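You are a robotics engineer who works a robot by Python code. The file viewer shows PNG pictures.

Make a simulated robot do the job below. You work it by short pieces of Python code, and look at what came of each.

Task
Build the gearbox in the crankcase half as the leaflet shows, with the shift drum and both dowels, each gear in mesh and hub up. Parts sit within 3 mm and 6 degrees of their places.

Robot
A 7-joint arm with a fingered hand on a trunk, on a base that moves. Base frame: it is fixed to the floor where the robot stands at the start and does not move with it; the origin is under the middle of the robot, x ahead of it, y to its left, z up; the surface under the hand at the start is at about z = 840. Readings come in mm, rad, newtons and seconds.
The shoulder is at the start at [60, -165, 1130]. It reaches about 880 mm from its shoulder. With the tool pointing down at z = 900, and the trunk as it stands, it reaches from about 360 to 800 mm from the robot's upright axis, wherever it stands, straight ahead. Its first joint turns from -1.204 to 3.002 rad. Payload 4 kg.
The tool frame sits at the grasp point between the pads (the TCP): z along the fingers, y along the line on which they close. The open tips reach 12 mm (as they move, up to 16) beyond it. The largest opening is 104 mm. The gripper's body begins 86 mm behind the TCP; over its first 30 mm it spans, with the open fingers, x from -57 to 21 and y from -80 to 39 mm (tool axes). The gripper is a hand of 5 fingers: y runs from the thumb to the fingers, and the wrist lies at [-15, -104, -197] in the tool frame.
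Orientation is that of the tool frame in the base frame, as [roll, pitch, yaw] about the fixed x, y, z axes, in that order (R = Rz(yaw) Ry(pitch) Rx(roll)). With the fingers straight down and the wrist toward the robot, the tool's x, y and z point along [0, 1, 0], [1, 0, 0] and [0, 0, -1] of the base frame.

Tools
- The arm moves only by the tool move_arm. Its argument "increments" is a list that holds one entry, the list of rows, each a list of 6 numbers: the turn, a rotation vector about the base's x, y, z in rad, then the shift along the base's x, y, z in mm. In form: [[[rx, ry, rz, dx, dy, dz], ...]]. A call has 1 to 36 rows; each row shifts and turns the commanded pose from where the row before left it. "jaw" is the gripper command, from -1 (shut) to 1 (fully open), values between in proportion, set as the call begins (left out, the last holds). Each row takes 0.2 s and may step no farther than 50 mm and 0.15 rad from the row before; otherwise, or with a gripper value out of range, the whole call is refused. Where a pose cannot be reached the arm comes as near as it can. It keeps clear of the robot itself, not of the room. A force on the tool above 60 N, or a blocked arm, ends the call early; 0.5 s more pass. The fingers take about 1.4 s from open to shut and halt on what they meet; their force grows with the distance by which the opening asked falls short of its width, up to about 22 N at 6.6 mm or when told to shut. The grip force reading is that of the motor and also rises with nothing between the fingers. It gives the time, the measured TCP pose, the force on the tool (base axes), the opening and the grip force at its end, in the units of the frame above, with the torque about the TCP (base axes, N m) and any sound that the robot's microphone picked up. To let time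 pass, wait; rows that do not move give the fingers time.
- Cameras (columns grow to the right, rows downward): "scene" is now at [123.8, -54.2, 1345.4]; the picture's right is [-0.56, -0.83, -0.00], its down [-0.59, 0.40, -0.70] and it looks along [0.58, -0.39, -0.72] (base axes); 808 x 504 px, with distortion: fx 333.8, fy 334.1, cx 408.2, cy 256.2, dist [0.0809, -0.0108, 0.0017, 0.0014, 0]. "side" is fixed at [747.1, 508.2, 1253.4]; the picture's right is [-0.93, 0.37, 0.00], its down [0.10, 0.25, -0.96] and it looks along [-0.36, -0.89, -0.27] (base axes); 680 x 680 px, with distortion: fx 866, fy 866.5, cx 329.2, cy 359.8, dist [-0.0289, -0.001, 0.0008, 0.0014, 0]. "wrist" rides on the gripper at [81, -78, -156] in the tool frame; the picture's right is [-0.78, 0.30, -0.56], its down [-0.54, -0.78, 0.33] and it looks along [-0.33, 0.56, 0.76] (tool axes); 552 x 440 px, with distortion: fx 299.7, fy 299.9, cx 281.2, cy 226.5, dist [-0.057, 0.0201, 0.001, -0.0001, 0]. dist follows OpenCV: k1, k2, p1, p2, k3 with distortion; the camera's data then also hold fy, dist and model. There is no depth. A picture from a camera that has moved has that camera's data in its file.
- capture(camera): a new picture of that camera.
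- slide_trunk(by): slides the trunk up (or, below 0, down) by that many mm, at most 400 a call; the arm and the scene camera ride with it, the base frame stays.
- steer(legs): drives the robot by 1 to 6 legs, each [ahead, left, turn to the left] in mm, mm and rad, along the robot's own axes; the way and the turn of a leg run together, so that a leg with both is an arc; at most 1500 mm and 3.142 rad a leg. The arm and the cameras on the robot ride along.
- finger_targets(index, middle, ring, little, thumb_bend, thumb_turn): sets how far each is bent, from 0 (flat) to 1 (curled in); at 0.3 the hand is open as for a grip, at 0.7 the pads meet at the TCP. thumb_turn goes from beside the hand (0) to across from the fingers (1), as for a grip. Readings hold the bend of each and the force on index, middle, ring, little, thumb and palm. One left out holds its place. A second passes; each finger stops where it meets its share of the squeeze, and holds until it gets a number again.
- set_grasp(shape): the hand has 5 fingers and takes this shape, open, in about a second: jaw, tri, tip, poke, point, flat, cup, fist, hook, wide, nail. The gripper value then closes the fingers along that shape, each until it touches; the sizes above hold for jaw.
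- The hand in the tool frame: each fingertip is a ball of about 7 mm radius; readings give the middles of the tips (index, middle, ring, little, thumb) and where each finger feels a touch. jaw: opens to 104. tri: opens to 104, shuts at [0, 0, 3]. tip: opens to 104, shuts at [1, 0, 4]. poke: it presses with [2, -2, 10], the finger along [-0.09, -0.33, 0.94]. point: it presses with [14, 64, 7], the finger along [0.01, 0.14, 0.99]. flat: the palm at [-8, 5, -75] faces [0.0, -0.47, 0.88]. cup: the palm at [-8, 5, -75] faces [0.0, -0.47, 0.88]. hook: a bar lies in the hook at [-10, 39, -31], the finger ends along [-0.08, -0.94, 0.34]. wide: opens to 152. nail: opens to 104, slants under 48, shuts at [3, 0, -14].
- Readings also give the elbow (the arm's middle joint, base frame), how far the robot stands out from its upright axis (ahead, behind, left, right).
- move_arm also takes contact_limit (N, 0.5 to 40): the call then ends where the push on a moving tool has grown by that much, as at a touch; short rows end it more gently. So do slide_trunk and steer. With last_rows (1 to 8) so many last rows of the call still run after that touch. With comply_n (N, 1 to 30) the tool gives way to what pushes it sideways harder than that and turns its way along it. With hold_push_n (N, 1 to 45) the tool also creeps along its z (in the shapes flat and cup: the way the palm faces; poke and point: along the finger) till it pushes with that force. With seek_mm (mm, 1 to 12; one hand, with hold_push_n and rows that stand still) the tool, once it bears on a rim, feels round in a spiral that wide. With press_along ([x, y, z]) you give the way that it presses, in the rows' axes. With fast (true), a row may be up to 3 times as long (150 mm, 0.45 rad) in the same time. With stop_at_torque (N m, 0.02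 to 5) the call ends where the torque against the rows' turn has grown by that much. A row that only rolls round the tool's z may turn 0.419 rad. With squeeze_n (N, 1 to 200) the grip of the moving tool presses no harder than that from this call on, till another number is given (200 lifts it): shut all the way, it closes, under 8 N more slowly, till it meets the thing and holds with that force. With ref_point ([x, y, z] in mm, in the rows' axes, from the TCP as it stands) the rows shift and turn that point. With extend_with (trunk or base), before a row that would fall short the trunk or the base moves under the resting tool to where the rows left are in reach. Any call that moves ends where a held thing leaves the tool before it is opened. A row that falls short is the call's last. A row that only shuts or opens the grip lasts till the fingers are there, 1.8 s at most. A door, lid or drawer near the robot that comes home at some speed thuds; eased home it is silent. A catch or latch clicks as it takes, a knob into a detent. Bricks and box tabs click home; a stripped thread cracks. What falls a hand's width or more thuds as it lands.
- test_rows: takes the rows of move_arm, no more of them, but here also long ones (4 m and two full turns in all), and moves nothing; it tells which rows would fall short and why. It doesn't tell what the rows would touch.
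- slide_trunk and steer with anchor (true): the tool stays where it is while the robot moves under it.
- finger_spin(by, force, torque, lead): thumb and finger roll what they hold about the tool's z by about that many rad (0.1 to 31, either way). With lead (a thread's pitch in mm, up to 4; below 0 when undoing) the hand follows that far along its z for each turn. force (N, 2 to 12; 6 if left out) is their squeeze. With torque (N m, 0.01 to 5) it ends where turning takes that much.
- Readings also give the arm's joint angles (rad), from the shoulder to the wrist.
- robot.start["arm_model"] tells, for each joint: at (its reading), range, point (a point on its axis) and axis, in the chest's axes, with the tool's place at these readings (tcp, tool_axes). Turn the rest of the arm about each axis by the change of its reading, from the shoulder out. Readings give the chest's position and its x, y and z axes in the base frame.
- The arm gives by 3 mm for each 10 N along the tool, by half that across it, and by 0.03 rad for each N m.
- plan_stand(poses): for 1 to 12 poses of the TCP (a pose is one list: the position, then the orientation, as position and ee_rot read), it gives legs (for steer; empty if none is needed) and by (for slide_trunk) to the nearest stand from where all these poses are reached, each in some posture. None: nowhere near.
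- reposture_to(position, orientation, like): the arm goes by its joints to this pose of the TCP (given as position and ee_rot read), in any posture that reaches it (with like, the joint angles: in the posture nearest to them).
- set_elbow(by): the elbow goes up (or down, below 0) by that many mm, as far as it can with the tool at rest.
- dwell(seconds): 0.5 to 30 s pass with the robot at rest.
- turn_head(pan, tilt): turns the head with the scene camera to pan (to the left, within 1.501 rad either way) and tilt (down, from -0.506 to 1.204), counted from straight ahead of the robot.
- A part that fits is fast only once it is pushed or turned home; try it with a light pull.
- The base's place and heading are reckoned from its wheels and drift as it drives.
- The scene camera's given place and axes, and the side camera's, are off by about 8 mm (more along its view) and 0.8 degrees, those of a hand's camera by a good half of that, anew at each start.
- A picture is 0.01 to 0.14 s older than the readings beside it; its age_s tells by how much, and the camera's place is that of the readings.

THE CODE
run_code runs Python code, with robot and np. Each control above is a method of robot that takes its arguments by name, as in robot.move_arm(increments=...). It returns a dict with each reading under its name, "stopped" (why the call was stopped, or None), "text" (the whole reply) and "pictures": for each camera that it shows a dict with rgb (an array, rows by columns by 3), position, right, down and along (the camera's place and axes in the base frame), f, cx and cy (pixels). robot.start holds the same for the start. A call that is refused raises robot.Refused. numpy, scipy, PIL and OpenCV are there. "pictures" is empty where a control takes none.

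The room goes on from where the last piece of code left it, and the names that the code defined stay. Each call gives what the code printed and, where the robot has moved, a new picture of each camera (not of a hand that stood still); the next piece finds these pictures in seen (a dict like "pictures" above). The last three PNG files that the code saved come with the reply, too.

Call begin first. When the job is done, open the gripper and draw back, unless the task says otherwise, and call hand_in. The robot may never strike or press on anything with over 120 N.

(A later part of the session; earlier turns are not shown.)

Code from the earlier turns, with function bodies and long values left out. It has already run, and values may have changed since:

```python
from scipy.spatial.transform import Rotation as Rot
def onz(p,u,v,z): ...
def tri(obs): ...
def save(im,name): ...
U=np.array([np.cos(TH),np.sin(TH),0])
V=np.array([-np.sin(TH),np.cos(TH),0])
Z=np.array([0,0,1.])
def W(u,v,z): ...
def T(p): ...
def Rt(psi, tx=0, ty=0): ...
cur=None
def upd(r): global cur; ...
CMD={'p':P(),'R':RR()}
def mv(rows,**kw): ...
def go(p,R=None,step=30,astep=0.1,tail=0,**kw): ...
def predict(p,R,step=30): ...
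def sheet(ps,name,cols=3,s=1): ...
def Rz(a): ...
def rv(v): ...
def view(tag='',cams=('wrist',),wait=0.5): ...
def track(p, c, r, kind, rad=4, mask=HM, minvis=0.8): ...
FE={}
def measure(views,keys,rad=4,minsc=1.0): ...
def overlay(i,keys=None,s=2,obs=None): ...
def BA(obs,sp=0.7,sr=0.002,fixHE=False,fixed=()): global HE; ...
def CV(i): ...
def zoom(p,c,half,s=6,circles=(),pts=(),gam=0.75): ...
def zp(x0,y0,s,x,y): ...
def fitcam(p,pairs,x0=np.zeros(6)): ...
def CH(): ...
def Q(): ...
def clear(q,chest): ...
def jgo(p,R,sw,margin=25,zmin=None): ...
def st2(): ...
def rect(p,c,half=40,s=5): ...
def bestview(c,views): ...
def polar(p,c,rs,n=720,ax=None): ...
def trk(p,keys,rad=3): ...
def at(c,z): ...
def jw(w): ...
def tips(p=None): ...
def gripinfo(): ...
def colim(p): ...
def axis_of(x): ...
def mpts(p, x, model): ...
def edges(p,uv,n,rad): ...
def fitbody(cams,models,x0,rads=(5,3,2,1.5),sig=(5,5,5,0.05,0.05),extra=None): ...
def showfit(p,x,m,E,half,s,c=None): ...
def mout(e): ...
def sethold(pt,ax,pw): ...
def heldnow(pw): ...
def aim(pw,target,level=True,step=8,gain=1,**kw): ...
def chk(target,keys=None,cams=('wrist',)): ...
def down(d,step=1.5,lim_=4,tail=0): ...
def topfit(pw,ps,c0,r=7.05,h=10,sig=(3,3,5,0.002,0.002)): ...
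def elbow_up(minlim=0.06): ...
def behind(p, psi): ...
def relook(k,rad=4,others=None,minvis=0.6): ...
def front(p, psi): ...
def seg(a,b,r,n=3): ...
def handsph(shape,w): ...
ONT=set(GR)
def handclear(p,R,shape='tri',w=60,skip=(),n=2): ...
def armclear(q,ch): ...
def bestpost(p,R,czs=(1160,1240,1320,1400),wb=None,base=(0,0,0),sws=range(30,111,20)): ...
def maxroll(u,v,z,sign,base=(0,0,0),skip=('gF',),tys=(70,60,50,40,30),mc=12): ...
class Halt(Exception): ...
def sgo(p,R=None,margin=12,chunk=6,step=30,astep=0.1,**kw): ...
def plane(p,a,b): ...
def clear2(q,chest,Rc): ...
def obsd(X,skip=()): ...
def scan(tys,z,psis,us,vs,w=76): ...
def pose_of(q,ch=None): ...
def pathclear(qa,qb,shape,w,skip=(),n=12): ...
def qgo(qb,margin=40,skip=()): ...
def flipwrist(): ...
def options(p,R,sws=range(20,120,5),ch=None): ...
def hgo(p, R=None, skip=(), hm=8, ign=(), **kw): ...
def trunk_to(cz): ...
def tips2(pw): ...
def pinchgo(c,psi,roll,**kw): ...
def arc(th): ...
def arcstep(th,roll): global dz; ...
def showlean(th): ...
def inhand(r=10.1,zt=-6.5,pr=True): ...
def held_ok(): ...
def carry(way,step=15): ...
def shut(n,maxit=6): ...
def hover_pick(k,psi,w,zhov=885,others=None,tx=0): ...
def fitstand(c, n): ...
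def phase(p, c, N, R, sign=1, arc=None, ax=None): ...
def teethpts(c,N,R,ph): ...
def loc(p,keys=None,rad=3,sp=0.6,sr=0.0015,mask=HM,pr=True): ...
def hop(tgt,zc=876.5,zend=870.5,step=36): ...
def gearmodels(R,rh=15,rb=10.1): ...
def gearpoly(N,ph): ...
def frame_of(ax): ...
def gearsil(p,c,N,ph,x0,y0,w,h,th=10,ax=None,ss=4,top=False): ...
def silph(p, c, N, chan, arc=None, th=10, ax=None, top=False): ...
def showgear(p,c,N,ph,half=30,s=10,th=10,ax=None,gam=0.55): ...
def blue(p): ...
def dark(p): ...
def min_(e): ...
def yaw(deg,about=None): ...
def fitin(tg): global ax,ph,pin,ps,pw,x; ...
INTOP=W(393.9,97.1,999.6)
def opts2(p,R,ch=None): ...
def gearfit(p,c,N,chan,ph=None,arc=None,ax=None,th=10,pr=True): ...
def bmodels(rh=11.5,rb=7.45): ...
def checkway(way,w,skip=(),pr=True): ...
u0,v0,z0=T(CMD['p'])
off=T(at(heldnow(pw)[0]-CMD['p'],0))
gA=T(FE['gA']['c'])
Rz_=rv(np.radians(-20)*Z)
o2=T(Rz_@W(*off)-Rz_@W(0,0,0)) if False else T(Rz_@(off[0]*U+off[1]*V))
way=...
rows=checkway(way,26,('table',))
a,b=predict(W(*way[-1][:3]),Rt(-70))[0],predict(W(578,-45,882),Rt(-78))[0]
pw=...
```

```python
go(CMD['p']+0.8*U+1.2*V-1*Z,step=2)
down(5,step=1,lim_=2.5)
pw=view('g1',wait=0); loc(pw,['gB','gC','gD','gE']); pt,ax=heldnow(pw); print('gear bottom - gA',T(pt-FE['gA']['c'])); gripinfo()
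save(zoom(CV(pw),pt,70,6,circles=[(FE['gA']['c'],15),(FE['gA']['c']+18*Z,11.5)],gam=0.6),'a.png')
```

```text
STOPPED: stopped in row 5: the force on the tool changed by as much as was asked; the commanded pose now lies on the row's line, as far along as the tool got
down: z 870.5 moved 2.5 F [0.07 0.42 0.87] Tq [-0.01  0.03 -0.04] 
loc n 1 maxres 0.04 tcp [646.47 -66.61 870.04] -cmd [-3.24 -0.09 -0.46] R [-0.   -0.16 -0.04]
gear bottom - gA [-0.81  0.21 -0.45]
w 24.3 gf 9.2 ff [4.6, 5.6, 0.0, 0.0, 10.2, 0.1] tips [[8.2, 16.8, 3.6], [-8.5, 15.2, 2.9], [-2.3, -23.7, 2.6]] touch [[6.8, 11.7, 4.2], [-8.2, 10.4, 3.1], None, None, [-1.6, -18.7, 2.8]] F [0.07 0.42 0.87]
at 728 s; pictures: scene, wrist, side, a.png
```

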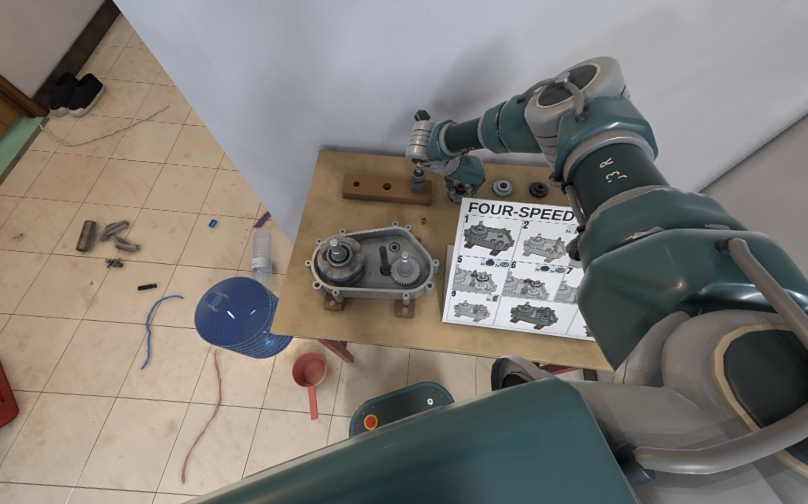

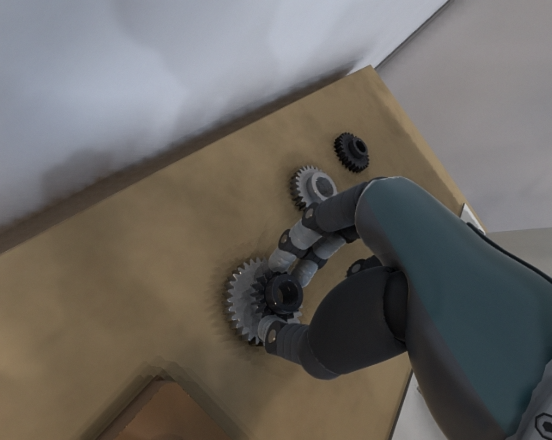

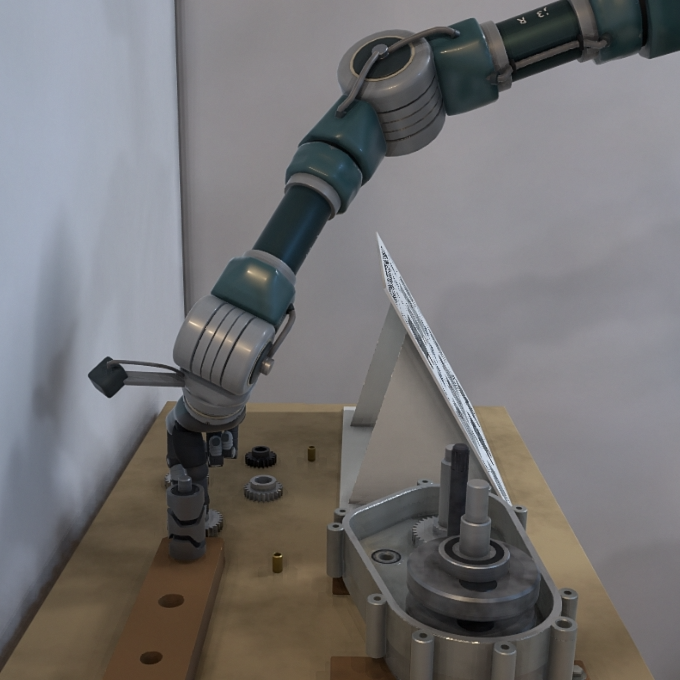

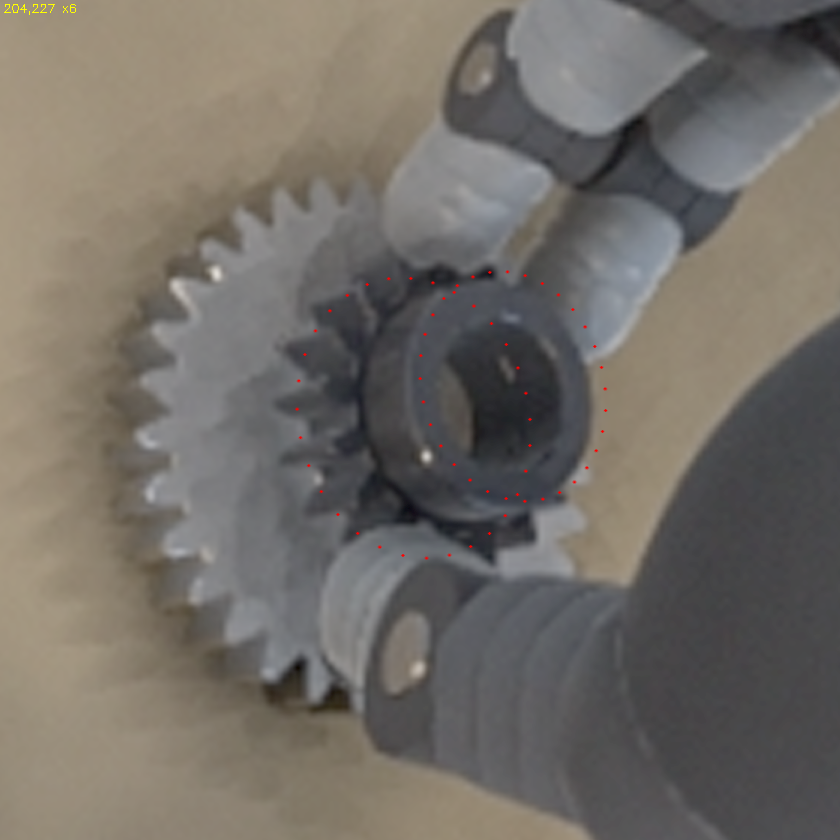

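```python
mv([[0.]*6]*2,squeeze_n=3); mv([[0.]*6]*4,jaw=jw(42)); gripinfo()
pw=view('g1'); loc(pw,['gB','gC','gD','gE'])
c=at(FE['gA']['c'],876.4); t=track(CV(pw),c,7.45,'hole',6,mask=None); c=onz(CV(pw),*t[0],876.4); print(T(c),t,'in tool',pw['Rtool'].T@(c-pw['tcp']))
c2,ph2,sc_=gearfit(CV(pw),c-8*Z,17,dark(pw),arc=[(-20,80)])
save(np.hstack([showgear(CV(pw),c2,17,ph2,45,8),zoom(CV(pw),c,45,8,circles=[(c,7.45),(c,11.5)],gam=0.5)]),'a.png')
```

```text
w 41.8 gf 0.0 ff [0.0, 0.1, 0.1, 0.0, 0.1, 0.0] tips [[8.7, 27.9, 4.5], [-7.7, 28.0, 3.7], [0.3, -28.8, 2.6]] touch None F [-0.39 -0.04  0.31]
loc n 1 maxres 0.04 tcp [646.21 -67.38 869.52] -cmd [-3.51 -0.85 -0.98] R [-0.08 -0.16 -0.04]
[646.06 -64.17 876.4 ] (array([288.12, 290.68]), np.float64(0.8889178976499759), np.float64(2.79323997613046)) in tool [ 0.94 -2.93 -6.94]
gearfit [646.32 -64.   868.4 ] ph 20.39 corr 0.854
at 731 s; pictures: scene, wrist, side, a.png
```

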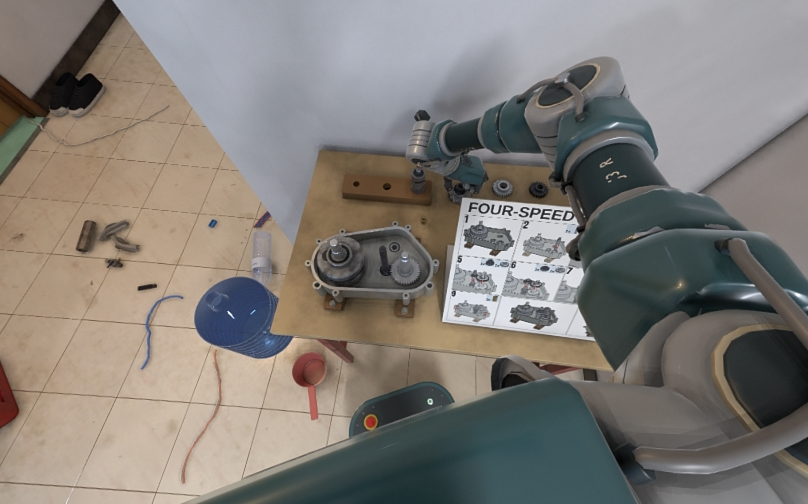

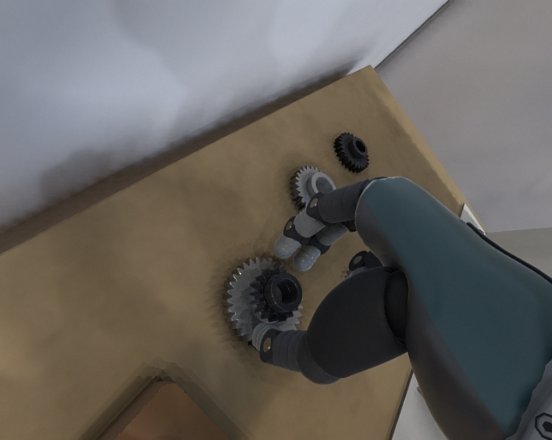

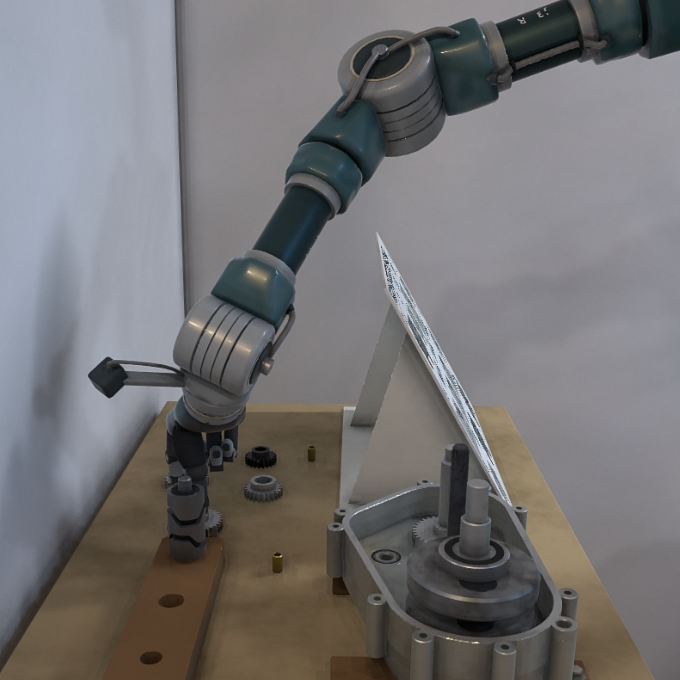

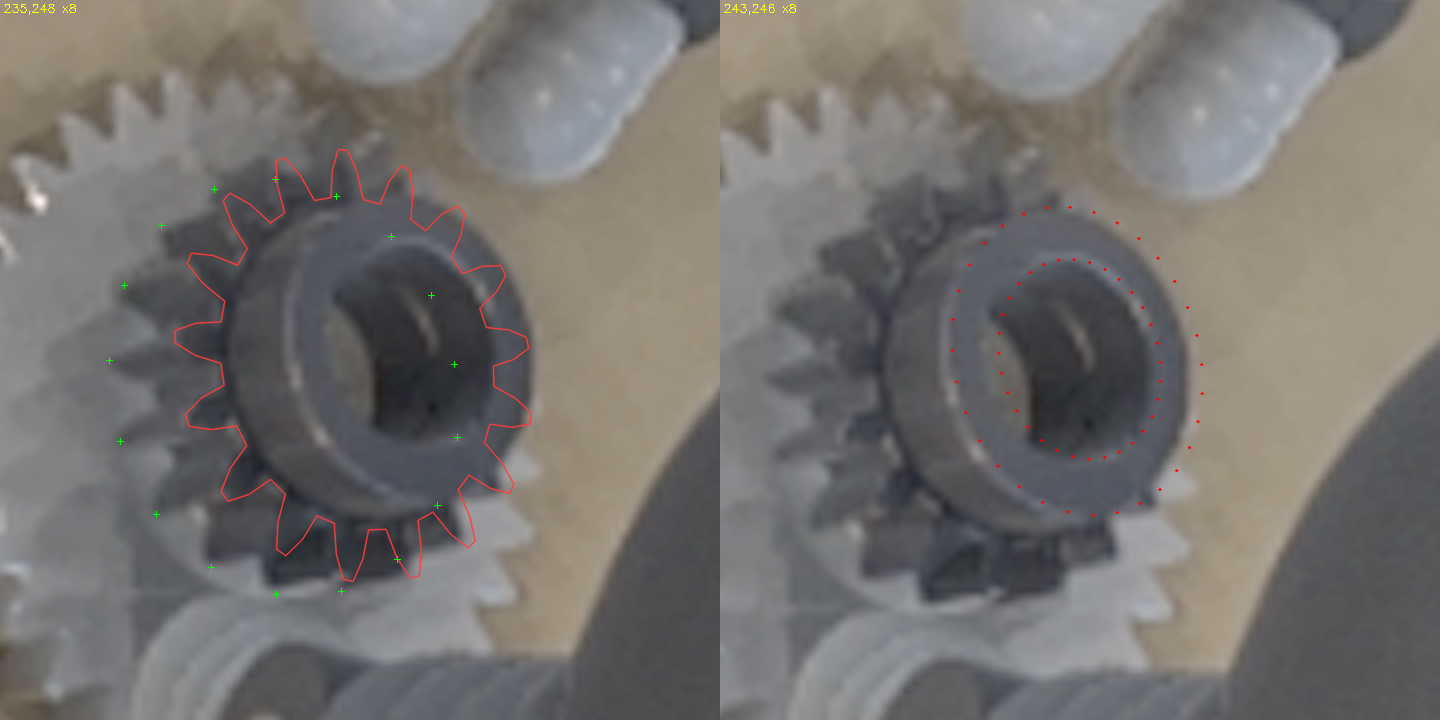

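```python
xt=pw['Rtool'][:,0]
go(CMD['p']+at(1.0*xt,0)-3.5*Z,step=2); 
shut(10); t=inhand(7.45,-10)
go(CMD['p']+5*Z,step=2.5); t=inhand(7.45,-10)
upd(robot.dwell(seconds=4)); t=inhand(7.45,-10); gripinfo()
pw=view('g1',wait=0); loc(pw,['gB','gC','gD','gE'])
g0=pw['tcp']+pw['Rtool']@np.array([0,-2.5,-10]); M=bmodels()
x,sd_,E=fitbody([CV(pw)],M[:1],np.r_[g0,0,0],rads=(4,3,2,1.5),sig=(5,5,1,0.1,0.1)); ax=axis_of(x)
print(T(x[:3]),np.degrees(x[3:]),sd_); sethold(x[:3]-18*ax,ax,pw)
save(showfit(CV(pw),x,M[0],E[0],45,8,x[:3]-5*Z),'a.png')
```

```text
w 26.9 gf 9.4 ff [4.1, 3.7, 0.0, 0.1, 7.8, 0.1] tips [[7.3, 20.9, 3.0], [-9.1, 19.8, 4.0], [0.2, -19.7, 2.9]] touch [[8.9, 16.4, 3.0], [-5.6, 16.2, 4.5], None, None, [1.2, -15.1, 2.9]] F [-0.17  0.42 -0.13]
  t 734.5 bore px [292.69 283.62] scale 0.942 w 26.9 [[8.9, 16.4, 3.0], [-5.6, 16.2, 4.5], [1.2, -15.1, 2.9]]
  t 735.2 bore px [293.46 283.73] scale 0.867 w 26.8 [[7.3, 15.8, 3.1], [-5.9, 16.0, 3.2], [0.7, -15.0, 3.2]]
  t 739.2 bore px [292.54 284.82] scale 0.923 w 25.7 [[7.8, 15.3, 2.6], [-6.3, 15.4, 4.5], [0.9, -15.5, 2.6]]
w 25.7 gf 9.7 ff [4.6, 3.7, 0.0, 0.1, 8.4, 0.0] tips [[9.0, 21.4, 4.4], [-8.4, 18.6, 4.1], [0.2, -19.7, 2.9]] touch [[7.8, 15.3, 2.6], [-6.3, 15.4, 4.5], None, None, [0.9, -15.5, 2.6]] F [-0.13  0.05 -0.47]
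loc n 1 maxres 0.04 tcp [647.65 -67.43 870.74] -cmd [-3.   -1.24 -1.26] R [ 0.02 -0.06 -0.1 ]
[647.12 -61.28 886.92] [-9.17  2.58] [0.77 0.6  1.24 0.03 0.02]
held in tool [ 3.98 -4.28  1.49] [-7.76 -4.46]
at 739 s; pictures: scene, wrist, side, a.png
```

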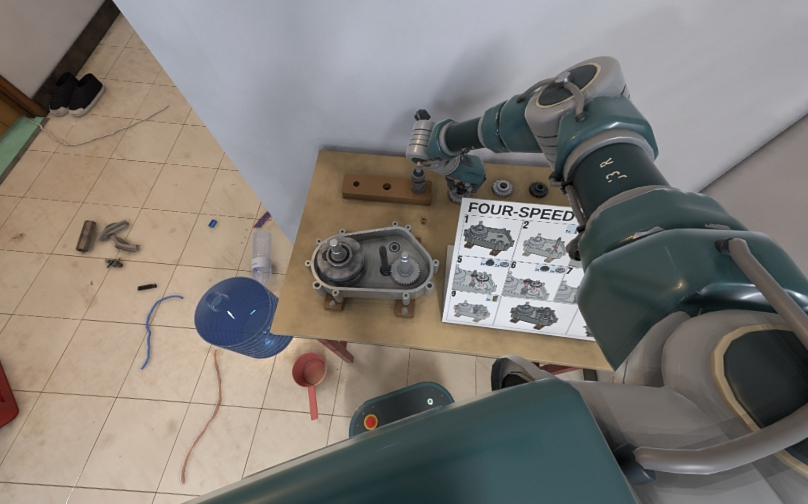

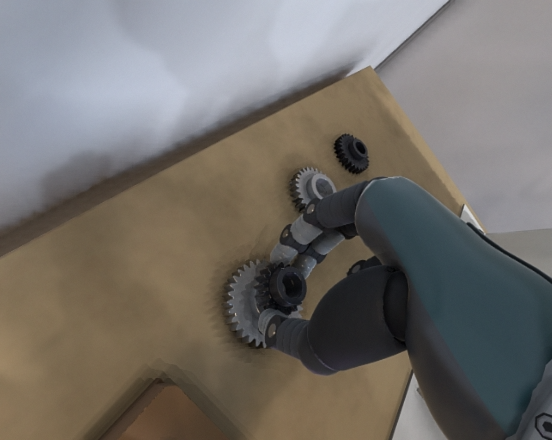

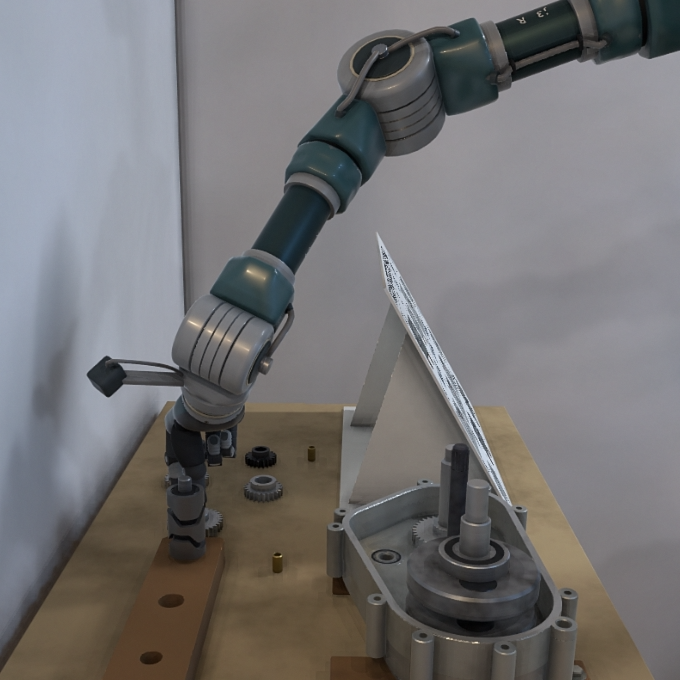

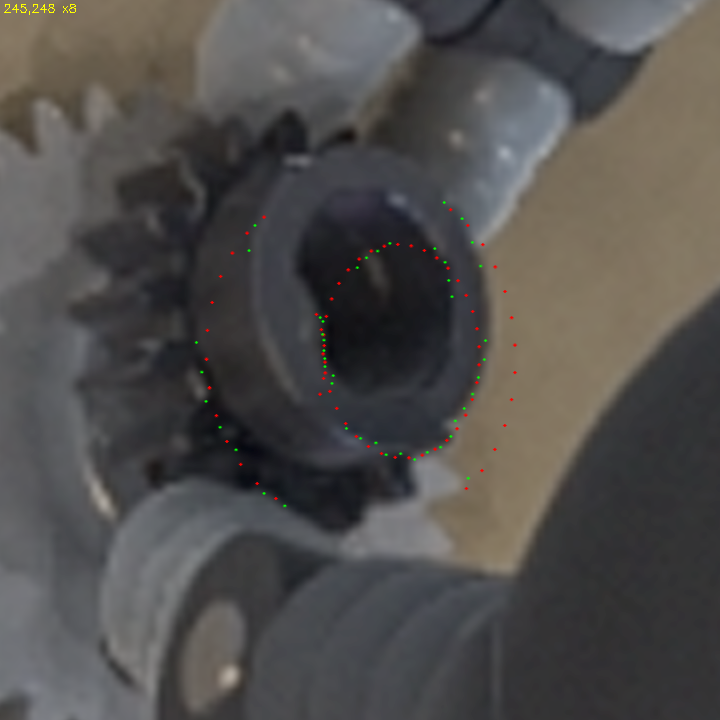

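```python
try:
    carry([(645,-66,900,-70),(625,-50,990,-75),(560,70,1040,-90),(470,100,1045,-130),(394,97,1035,-165)],step=20)
except Halt as e: print('HALT',e)
st2(); gripinfo()
pw,ps=view('g1',('wrist','side')); CK=['bd','crank','s1','s2','s3','s4','s5','s6','s7','s8','B2']; loc(pw,CK)
g0=pw['tcp']+pw['Rtool']@np.array([0.5,1.5,-10])
sheet([zoom(CV(pw),g0,45,8,circles=[(g0,7.45),(g0,11.5)],gam=0.55),zoom(CV(ps),g0-10*Z,45,8,circles=[(g0,11.5),(g0-18*Z,16)],pts=[INTOP],gam=0.55)],'a.png',2)
```

```text
uvz [ 391.73   97.97 1034.2 ] sw 82 q [ 1.4   0.53 -1.83  1.62 -1.13  1.49  1.13] lim 0.52 (109, 'cam') fore (147, 231) cz 1396.3 F [-0.18 -0.62 -1.2 ] None
w 24.9 gf 6.8 ff [4.0, 2.2, 0.0, 0.0, 6.3, 0.1] tips [[8.2, 21.3, 4.0], [-9.6, 18.8, 4.1], [0.0, -21.6, 3.3]] touch [[8.1, 16.0, 4.2], [-7.1, 14.8, 4.2], None, None, [1.1, -15.0, 3.3]] F [-0.18 -0.62 -1.2 ]
loc n 6 maxres 0.33 tcp [ 390.59   98.8  1033.7 ] -cmd [-3.41  1.8  -1.3 ] R [-0.28  0.34  0.35]
at 749 s; pictures: scene, wrist, side, a.png
```

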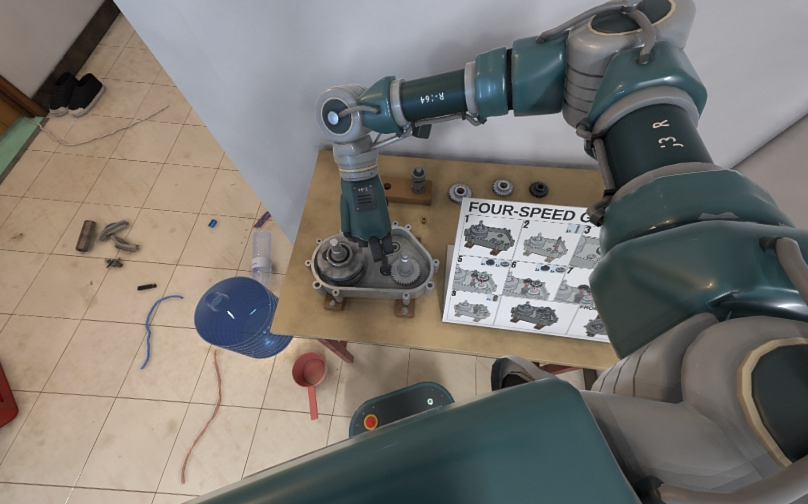

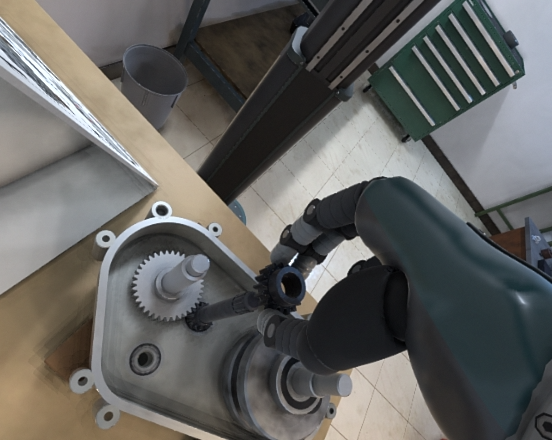

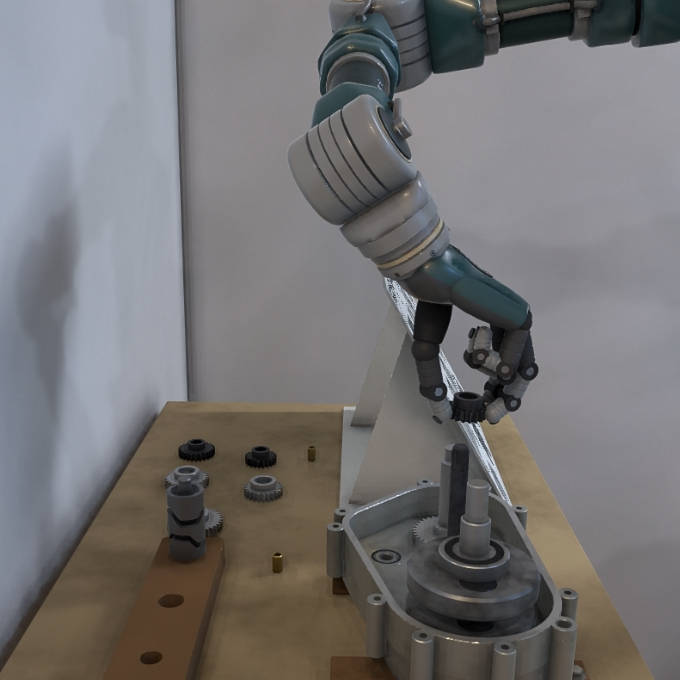

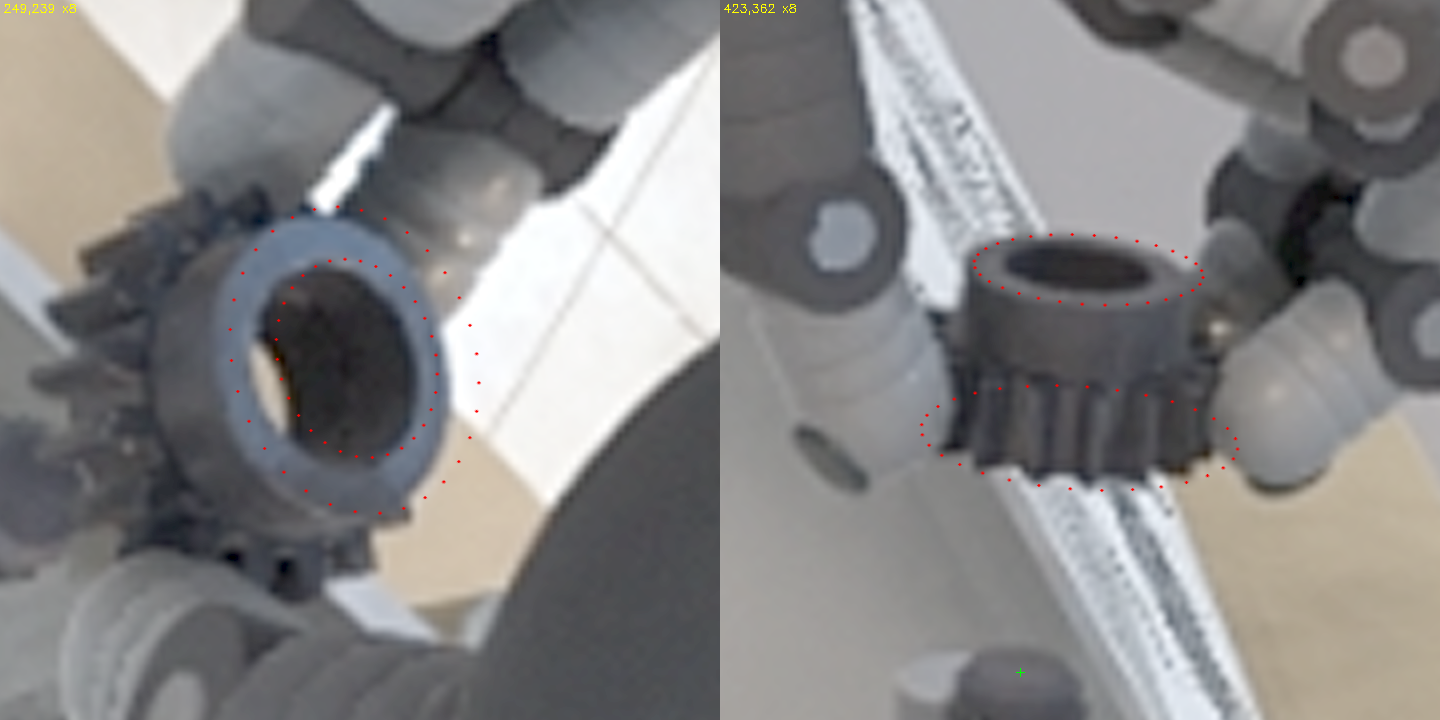

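```python
def bmodels(R,rh=11.3,rb=7.4):
    mw=[('ring',0,rb,'all'),('ring',-8,rh,(-50,50)),('ring',-0.4,rh,(100,260)),('ring',-0.3,rh-0.3,'near'),('ring',-17.3,rb-0.2,(155,205))]
    ms=[('ring',0,rb,'all'),('ring',-0.4,rh,(110,250)),('side',-1.5,-5.5,rh),('ring',-18,R-1.3,(-50,50))]
    return [mw,ms]
def initgear(pw,ps,g0,rb):
    t=track(CV(pw),g0,rb,'hole',7,mask=None); t2=track(CV(ps),g0,rb,'hole',6,mask=None)
    X=tri([(CV(pw),*t[0]),(CV(ps),*t2[0])]); return X
M=bmodels(16.6)
x,sd_,E=fitbody([CV(pw),CV(ps)],M,np.r_[g0+pw['Rtool']@np.array([1.5,-1,0.3]),0,0],rads=(2.5,2,1.5),sig=(5,5,5,0.1,0.1)); ax=axis_of(x)
print(T(x[:3]),np.degrees(x[3:]),sd_); sethold(x[:3]-18*ax,ax,pw)
sheet([showfit(CV(pw),x,M[0],E[0],40,8,x[:3]-5*Z),showfit(CV(ps),x,M[1],E[1],40,8,x[:3]-8*Z)],'a.png',2)
```

```text
[ 390.84   96.96 1043.61] [-0.79  0.28] [0.09 0.08 0.08 0.01 0.01]
held in tool [ 1.97 -0.03  8.1 ] [-0.3   1.09]
at 749 s; pictures: a.png
```

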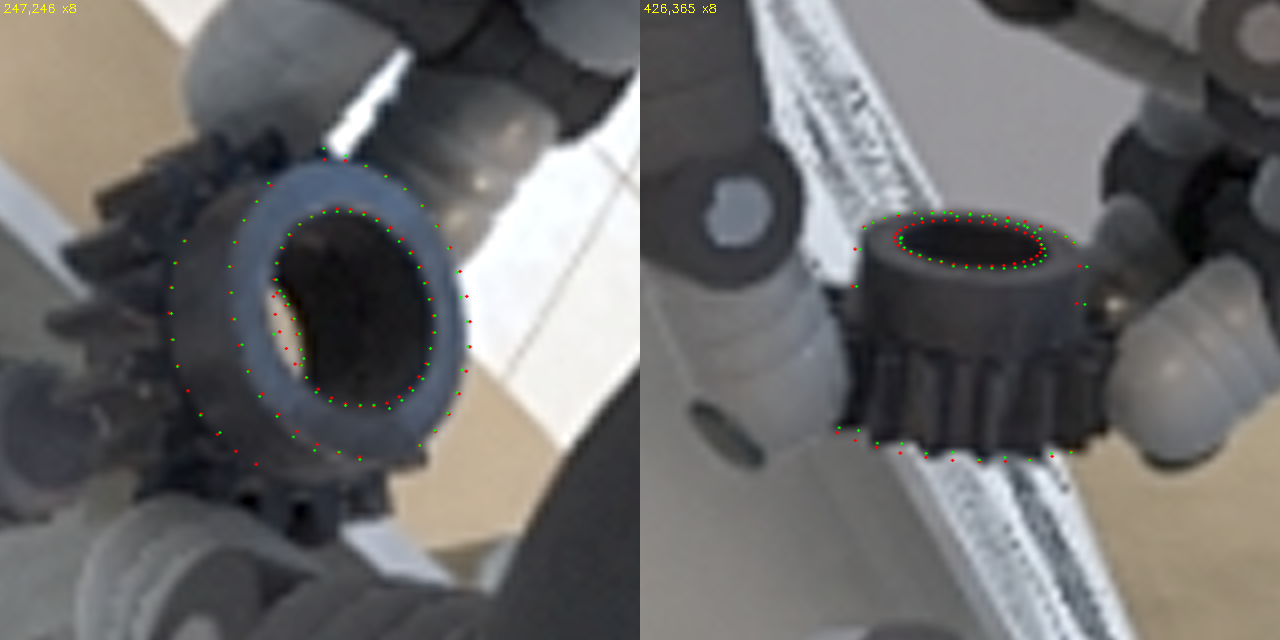

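```python
def refit(M,tg,keys,rads=(2,1.5),sig=(1,1,1,0.03,0.03),side=True):
    global pw,ps,x,ax
    pw,ps=view('fit',('wrist','side')); loc(pw,keys); pt,ax=heldnow(pw)
    cams=[CV(pw),CV(ps)] if side else [CV(pw)]
    x,sd_,E=fitbody(cams,M[:len(cams)],np.r_[pt+18*ax,T(ax)[:2]],rads=rads,sig=sig); ax=axis_of(x); sethold(x[:3]-18*ax,ax,pw)
    print('bottom-target',T(x[:3]-18*ax-tg),'tilt',np.degrees(x[3:5]),'F',T(cur['mean force']),'gf',cur['gripper_force'])
    sheet([showfit(CV(pw),x,M[0],E[0],50,7,x[:3]-5*Z),showfit(CV(ps),x,M[1],E[1] if side else None,50,7,x[:3]-12*Z)],'a.png',2)
tg=INTOP+5*Z
aim(pw,tg,step=6); refit(M,tg,CK)
aim(pw,tg-2*Z,step=2); refit(M,tg-2*Z,CK)
```

```text
loc n 5 maxres 0.36 tcp [ 392.65   98.71 1012.17] -cmd [-4.27  1.52 -1.84] R [-0.02  0.03  0.34]
held in tool [1.45 0.18 7.94] [ 3.02 -0.57]
bottom-target [-1.15  0.2  -0.38] tilt [ 2.17 -3.02] F [ 0.19  0.15 -0.5 ] gf 7.0
loc n 7 maxres 0.4 tcp [ 393.51   98.33 1010.7 ] -cmd [-4.26  0.93 -1.59] R [-0.03  0.03  0.27]
held in tool [1.38 0.3  8.  ] [ 3.14 -0.53]
bottom-target [-0.13 -0.56  0.18] tilt [-0.02 -0.13] F [-0.39 -0.05 -0.49] gf 6.7
at 752 s; pictures: scene, wrist, side, a.png
```

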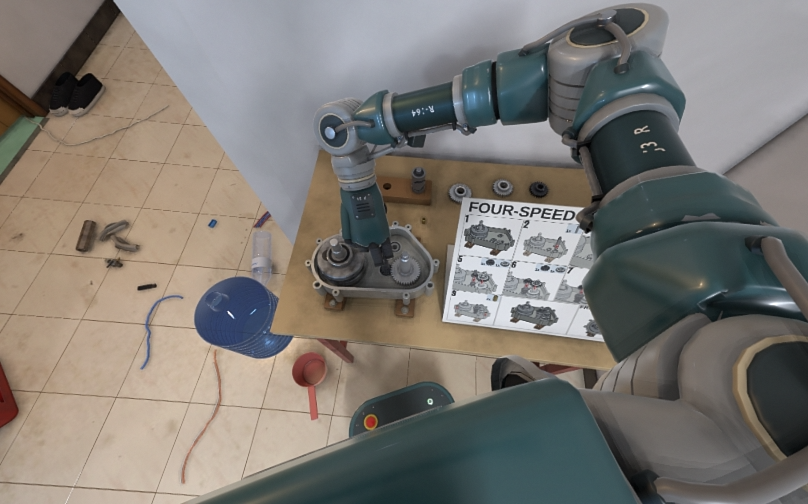

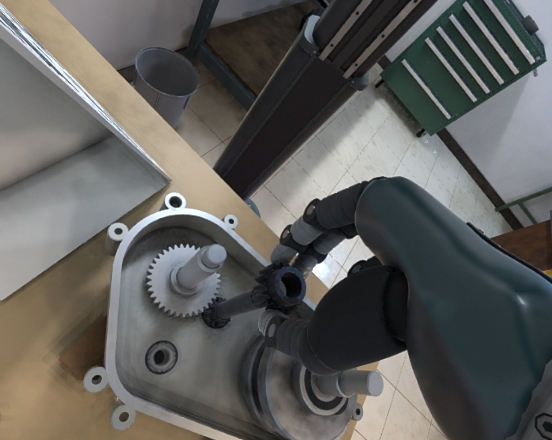

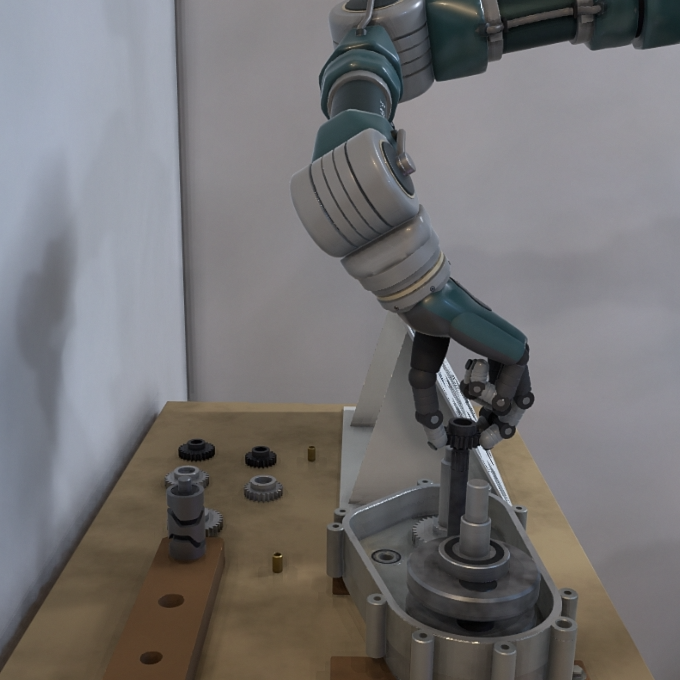

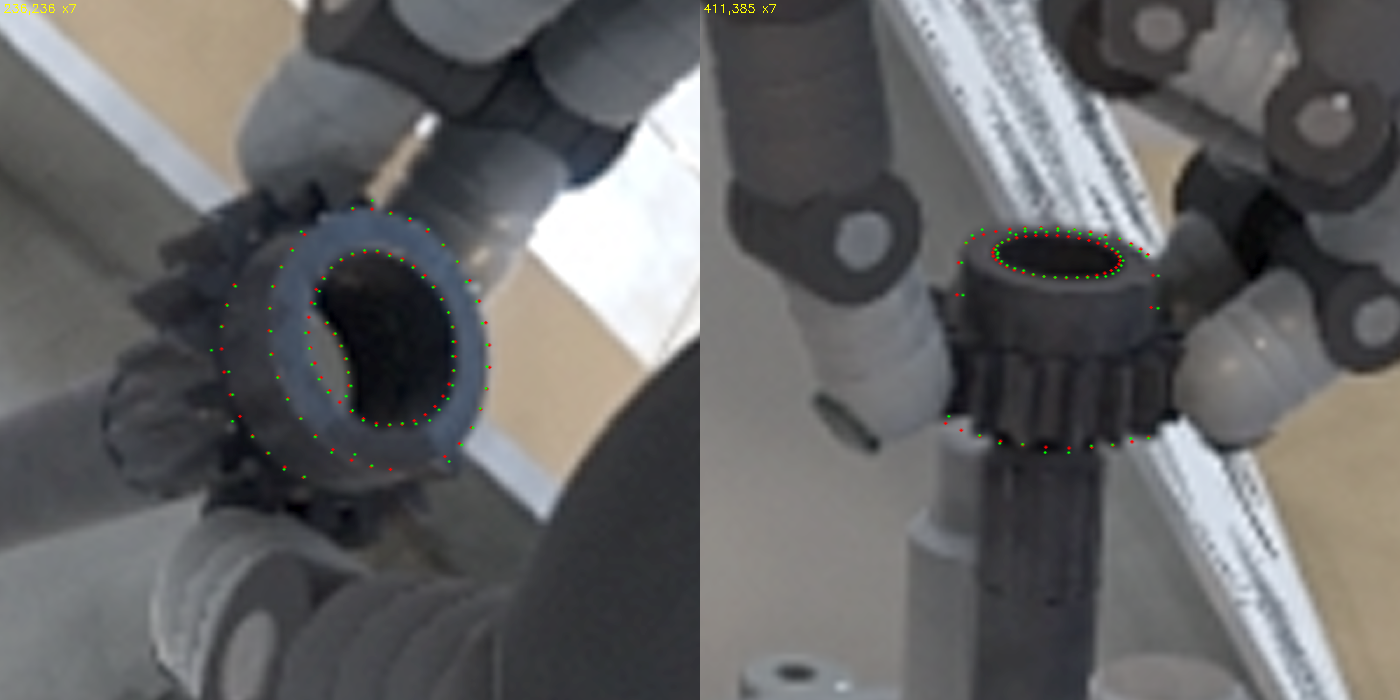

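```python
def shaftfit(pw,ps,top,r,hw=(-28,-70),hs=(-8,-35)):
    m=[[('side',hw[0],hw[1],r)],[('side',hs[0],hs[1],r)]]
    x,sd_,E=fitbody([CV(pw),CV(ps)],m,np.r_[top,0,0],rads=(3,2,1.5),sig=(3,3,0.05,0.01,0.01)); print('shaft top',T(x[:3]),np.degrees(x[3:]),sd_[:2]); return x,E,m
xs,Es,ms=shaftfit(pw,ps,INTOP,7.0)
sheet([showfit(CV(pw),xs,ms[0],Es[0],50,7),showfit(CV(ps),xs,ms[1],Es[1],50,7)],'a.png',2)
print(T(heldnow(pw)[0]))
```

```text
shaft top [394.14  97.87 999.6 ] [0.17 0.58] [0.19 0.3 ]
[ 393.77   96.54 1002.78]
at 752 s; pictures: a.png
```

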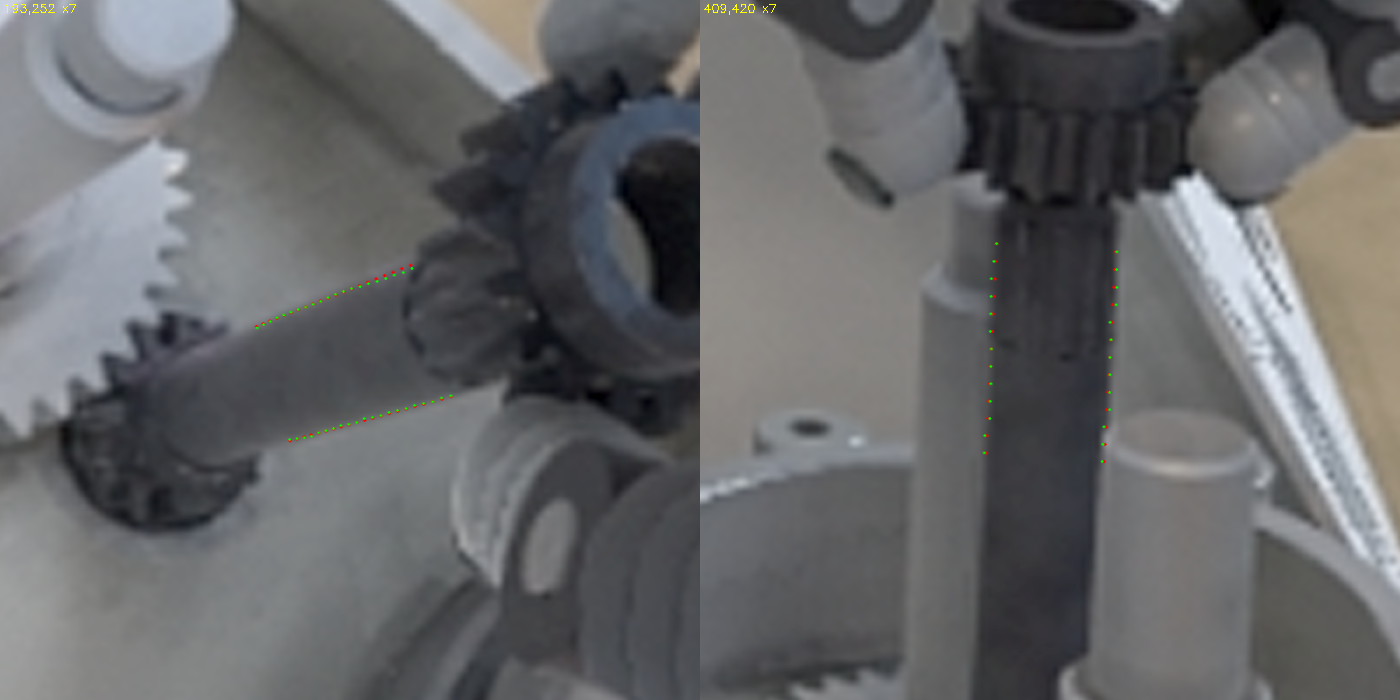

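```python
go(CMD['p']+0.6*U+1.1*V,step=1)
down(12,step=1.0,lim_=2)
refit(M,xs[:3],CK); gripinfo()
```

```text
down: z 999.4 moved 12.9 F [-0.36  0.16 -0.63] Tq [ 0.    0.02 -0.03] 
loc n 6 maxres 0.33 tcp [393.54 100.38 998.16] -cmd [-4.83  1.88 -2.13] R [-0.07  0.06  0.28]
held in tool [1.88 0.09 8.02] [ 2.6  -0.05]
bottom-target [-0.    0.28 -9.35] tilt [-0.6   0.31] F [-0.01 -0.07 -0.63] gf 7.1
w 26.0 gf 7.1 ff [3.8, 2.2, 0.0, 0.0, 6.4, 0.0] tips [[8.2, 21.3, 4.0], [-7.1, 19.2, 4.0], [-0.3, -19.6, 3.1]] touch [[7.8, 15.6, 3.4], [-7.4, 14.5, 3.4], None, None, [1.2, -15.2, 2.8]] F [-0.01 -0.07 -0.63]
at 756 s; pictures: scene, wrist, side, a.png
```

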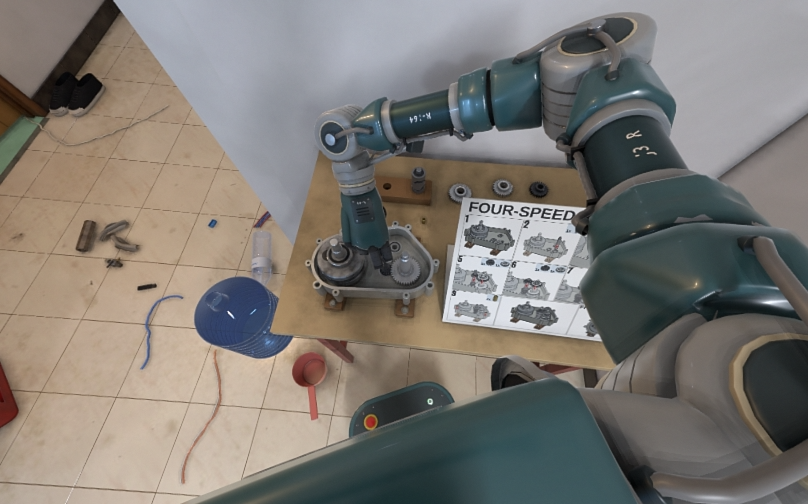

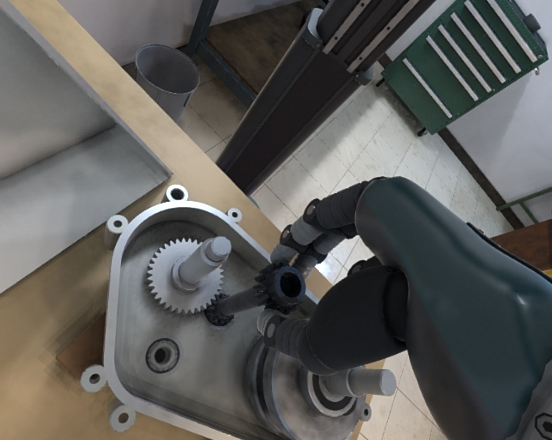

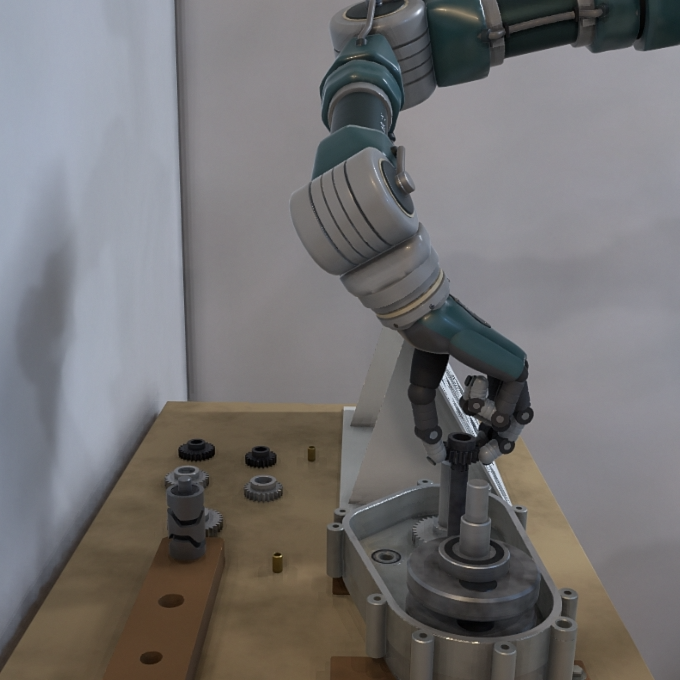

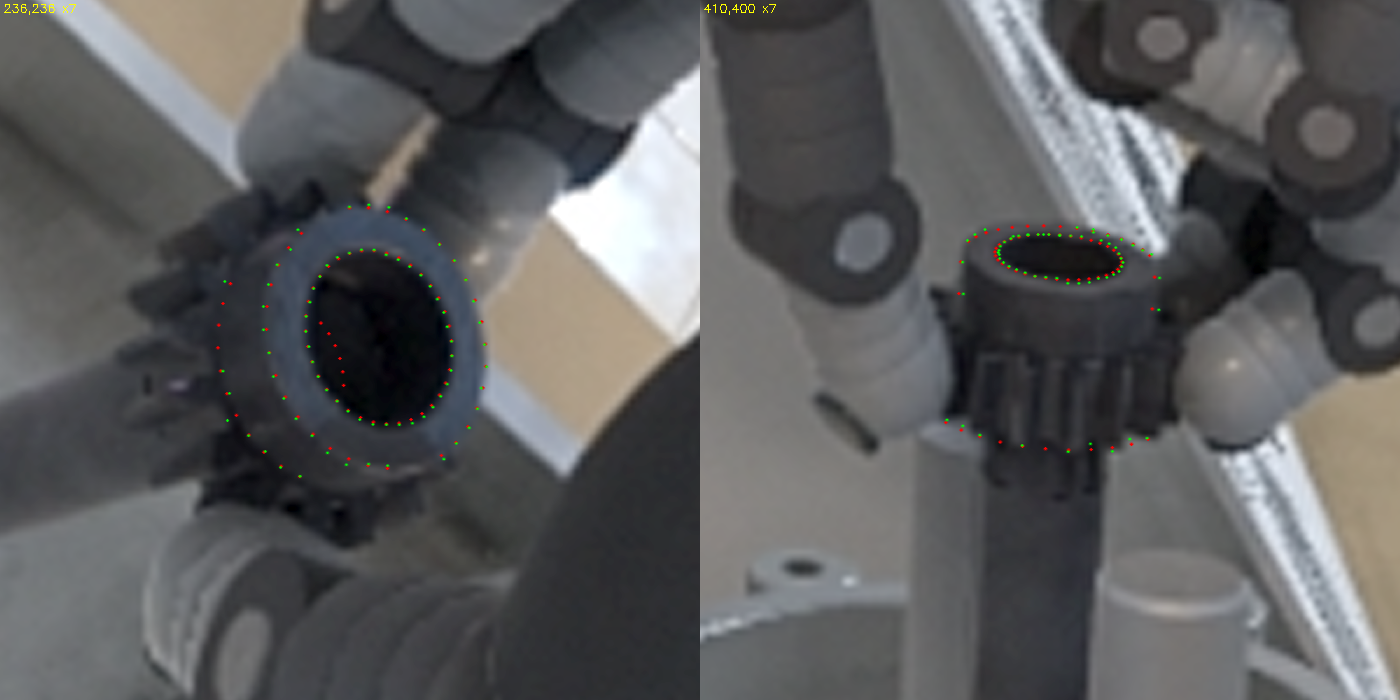

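```python
for z in (960,940,928,922): print(z,handclear(at(pw['tcp'],z),CMD['R'],'tri',34,('inp','inh','gFo','gFh'),4), predict(at(CMD['p'],z),CMD['R'])[0])
go(CMD['p']-0.4*V,step=1)
down(30,step=3,lim_=3); pw=chk(at(INTOP,909),CK)
down(28,step=3,lim_=3); pw=chk(at(INTOP,909),CK)
down(14,step=1,lim_=2.5); pw,ps=chk(at(INTOP,909),CK,('wrist','side')); gripinfo(); pt,ax=heldnow(pw)
sheet([zoom(CV(pw),pt+18*ax,90,4,circles=[(pt+18*ax,11.3,ax)],gam=0.55),zoom(CV(ps),pt+50*ax,90,4,pts=[INTOP],gam=0.55)],'a.png',2)
```

```text
960 [(12, 'in', 14), (21, 'out', 0), (30, 'crank', 14), (31, 'cranks', 27)] (76, 'cam')
940 [(12, 'in', 14), (21, 'out', 0), (25, 'case', 7), (25, 'crank', 14)] (73, 'cam')
928 [(10, 'in', 31), (18, 'case', 7), (21, 'crank', 24), (21, 'out', 0)] (73, 'cam')
922 [(4, 'in', 31), (14, 'case', 8), (16, 'crank', 24), (21, 'out', 0)] (73, 'fore')
down: z 968.4 moved 31.9 F [-0.42 -0.21  0.13] Tq [0.03 0.03 0.01] 
loc n 5 maxres 0.27 tcp [394.08  99.45 968.05] -cmd [-4.29  1.35 -2.25] R [0.02 0.14 0.26]
   held-target [ 0.77  0.13 51.14] tilt [-0.52  0.22] F [-0.28 -0.05 -0.23]
down: z 939.8 moved 30.5 F [-0.09  0.04 -0.45] Tq [-0.01 -0.02 -0.01] 
loc n 4 maxres 0.19 tcp [394.07  99.56 940.04] -cmd [-4.3   1.46 -2.26] R [-0.    0.09  0.22]
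   held-target [ 0.76  0.24 23.13] tilt [-0.57  0.24] F [-0.41 -0.43 -0.53]
down: z 927.5 moved 14.8 F [-0.18  0.37 -0.66] Tq [-0.01  0.03 -0.01] 
loc n 4 maxres 0.34 tcp [393.16  99.5  926.41] -cmd [-5.21  1.4  -1.88] R [-0.    0.02  0.22]
   held-target [-0.14  0.17  9.5 ] tilt [-0.64  0.24] F [ 0.18  0.13 -0.22]
w 26.2 gf 7.4 ff [3.7, 2.5, 0.1, 0.0, 6.7, 0.0] tips [[7.9, 21.5, 3.9], [-8.1, 18.5, 3.5], [-0.1, -19.7, 2.6]] touch [[8.9, 15.6, 3.5], [-7.4, 13.6, 3.2], None, None, [1.2, -15.0, 3.2]] F [ 0.18  0.13 -0.22]
at 768 s; pictures: scene, wrist, side, a.png
```

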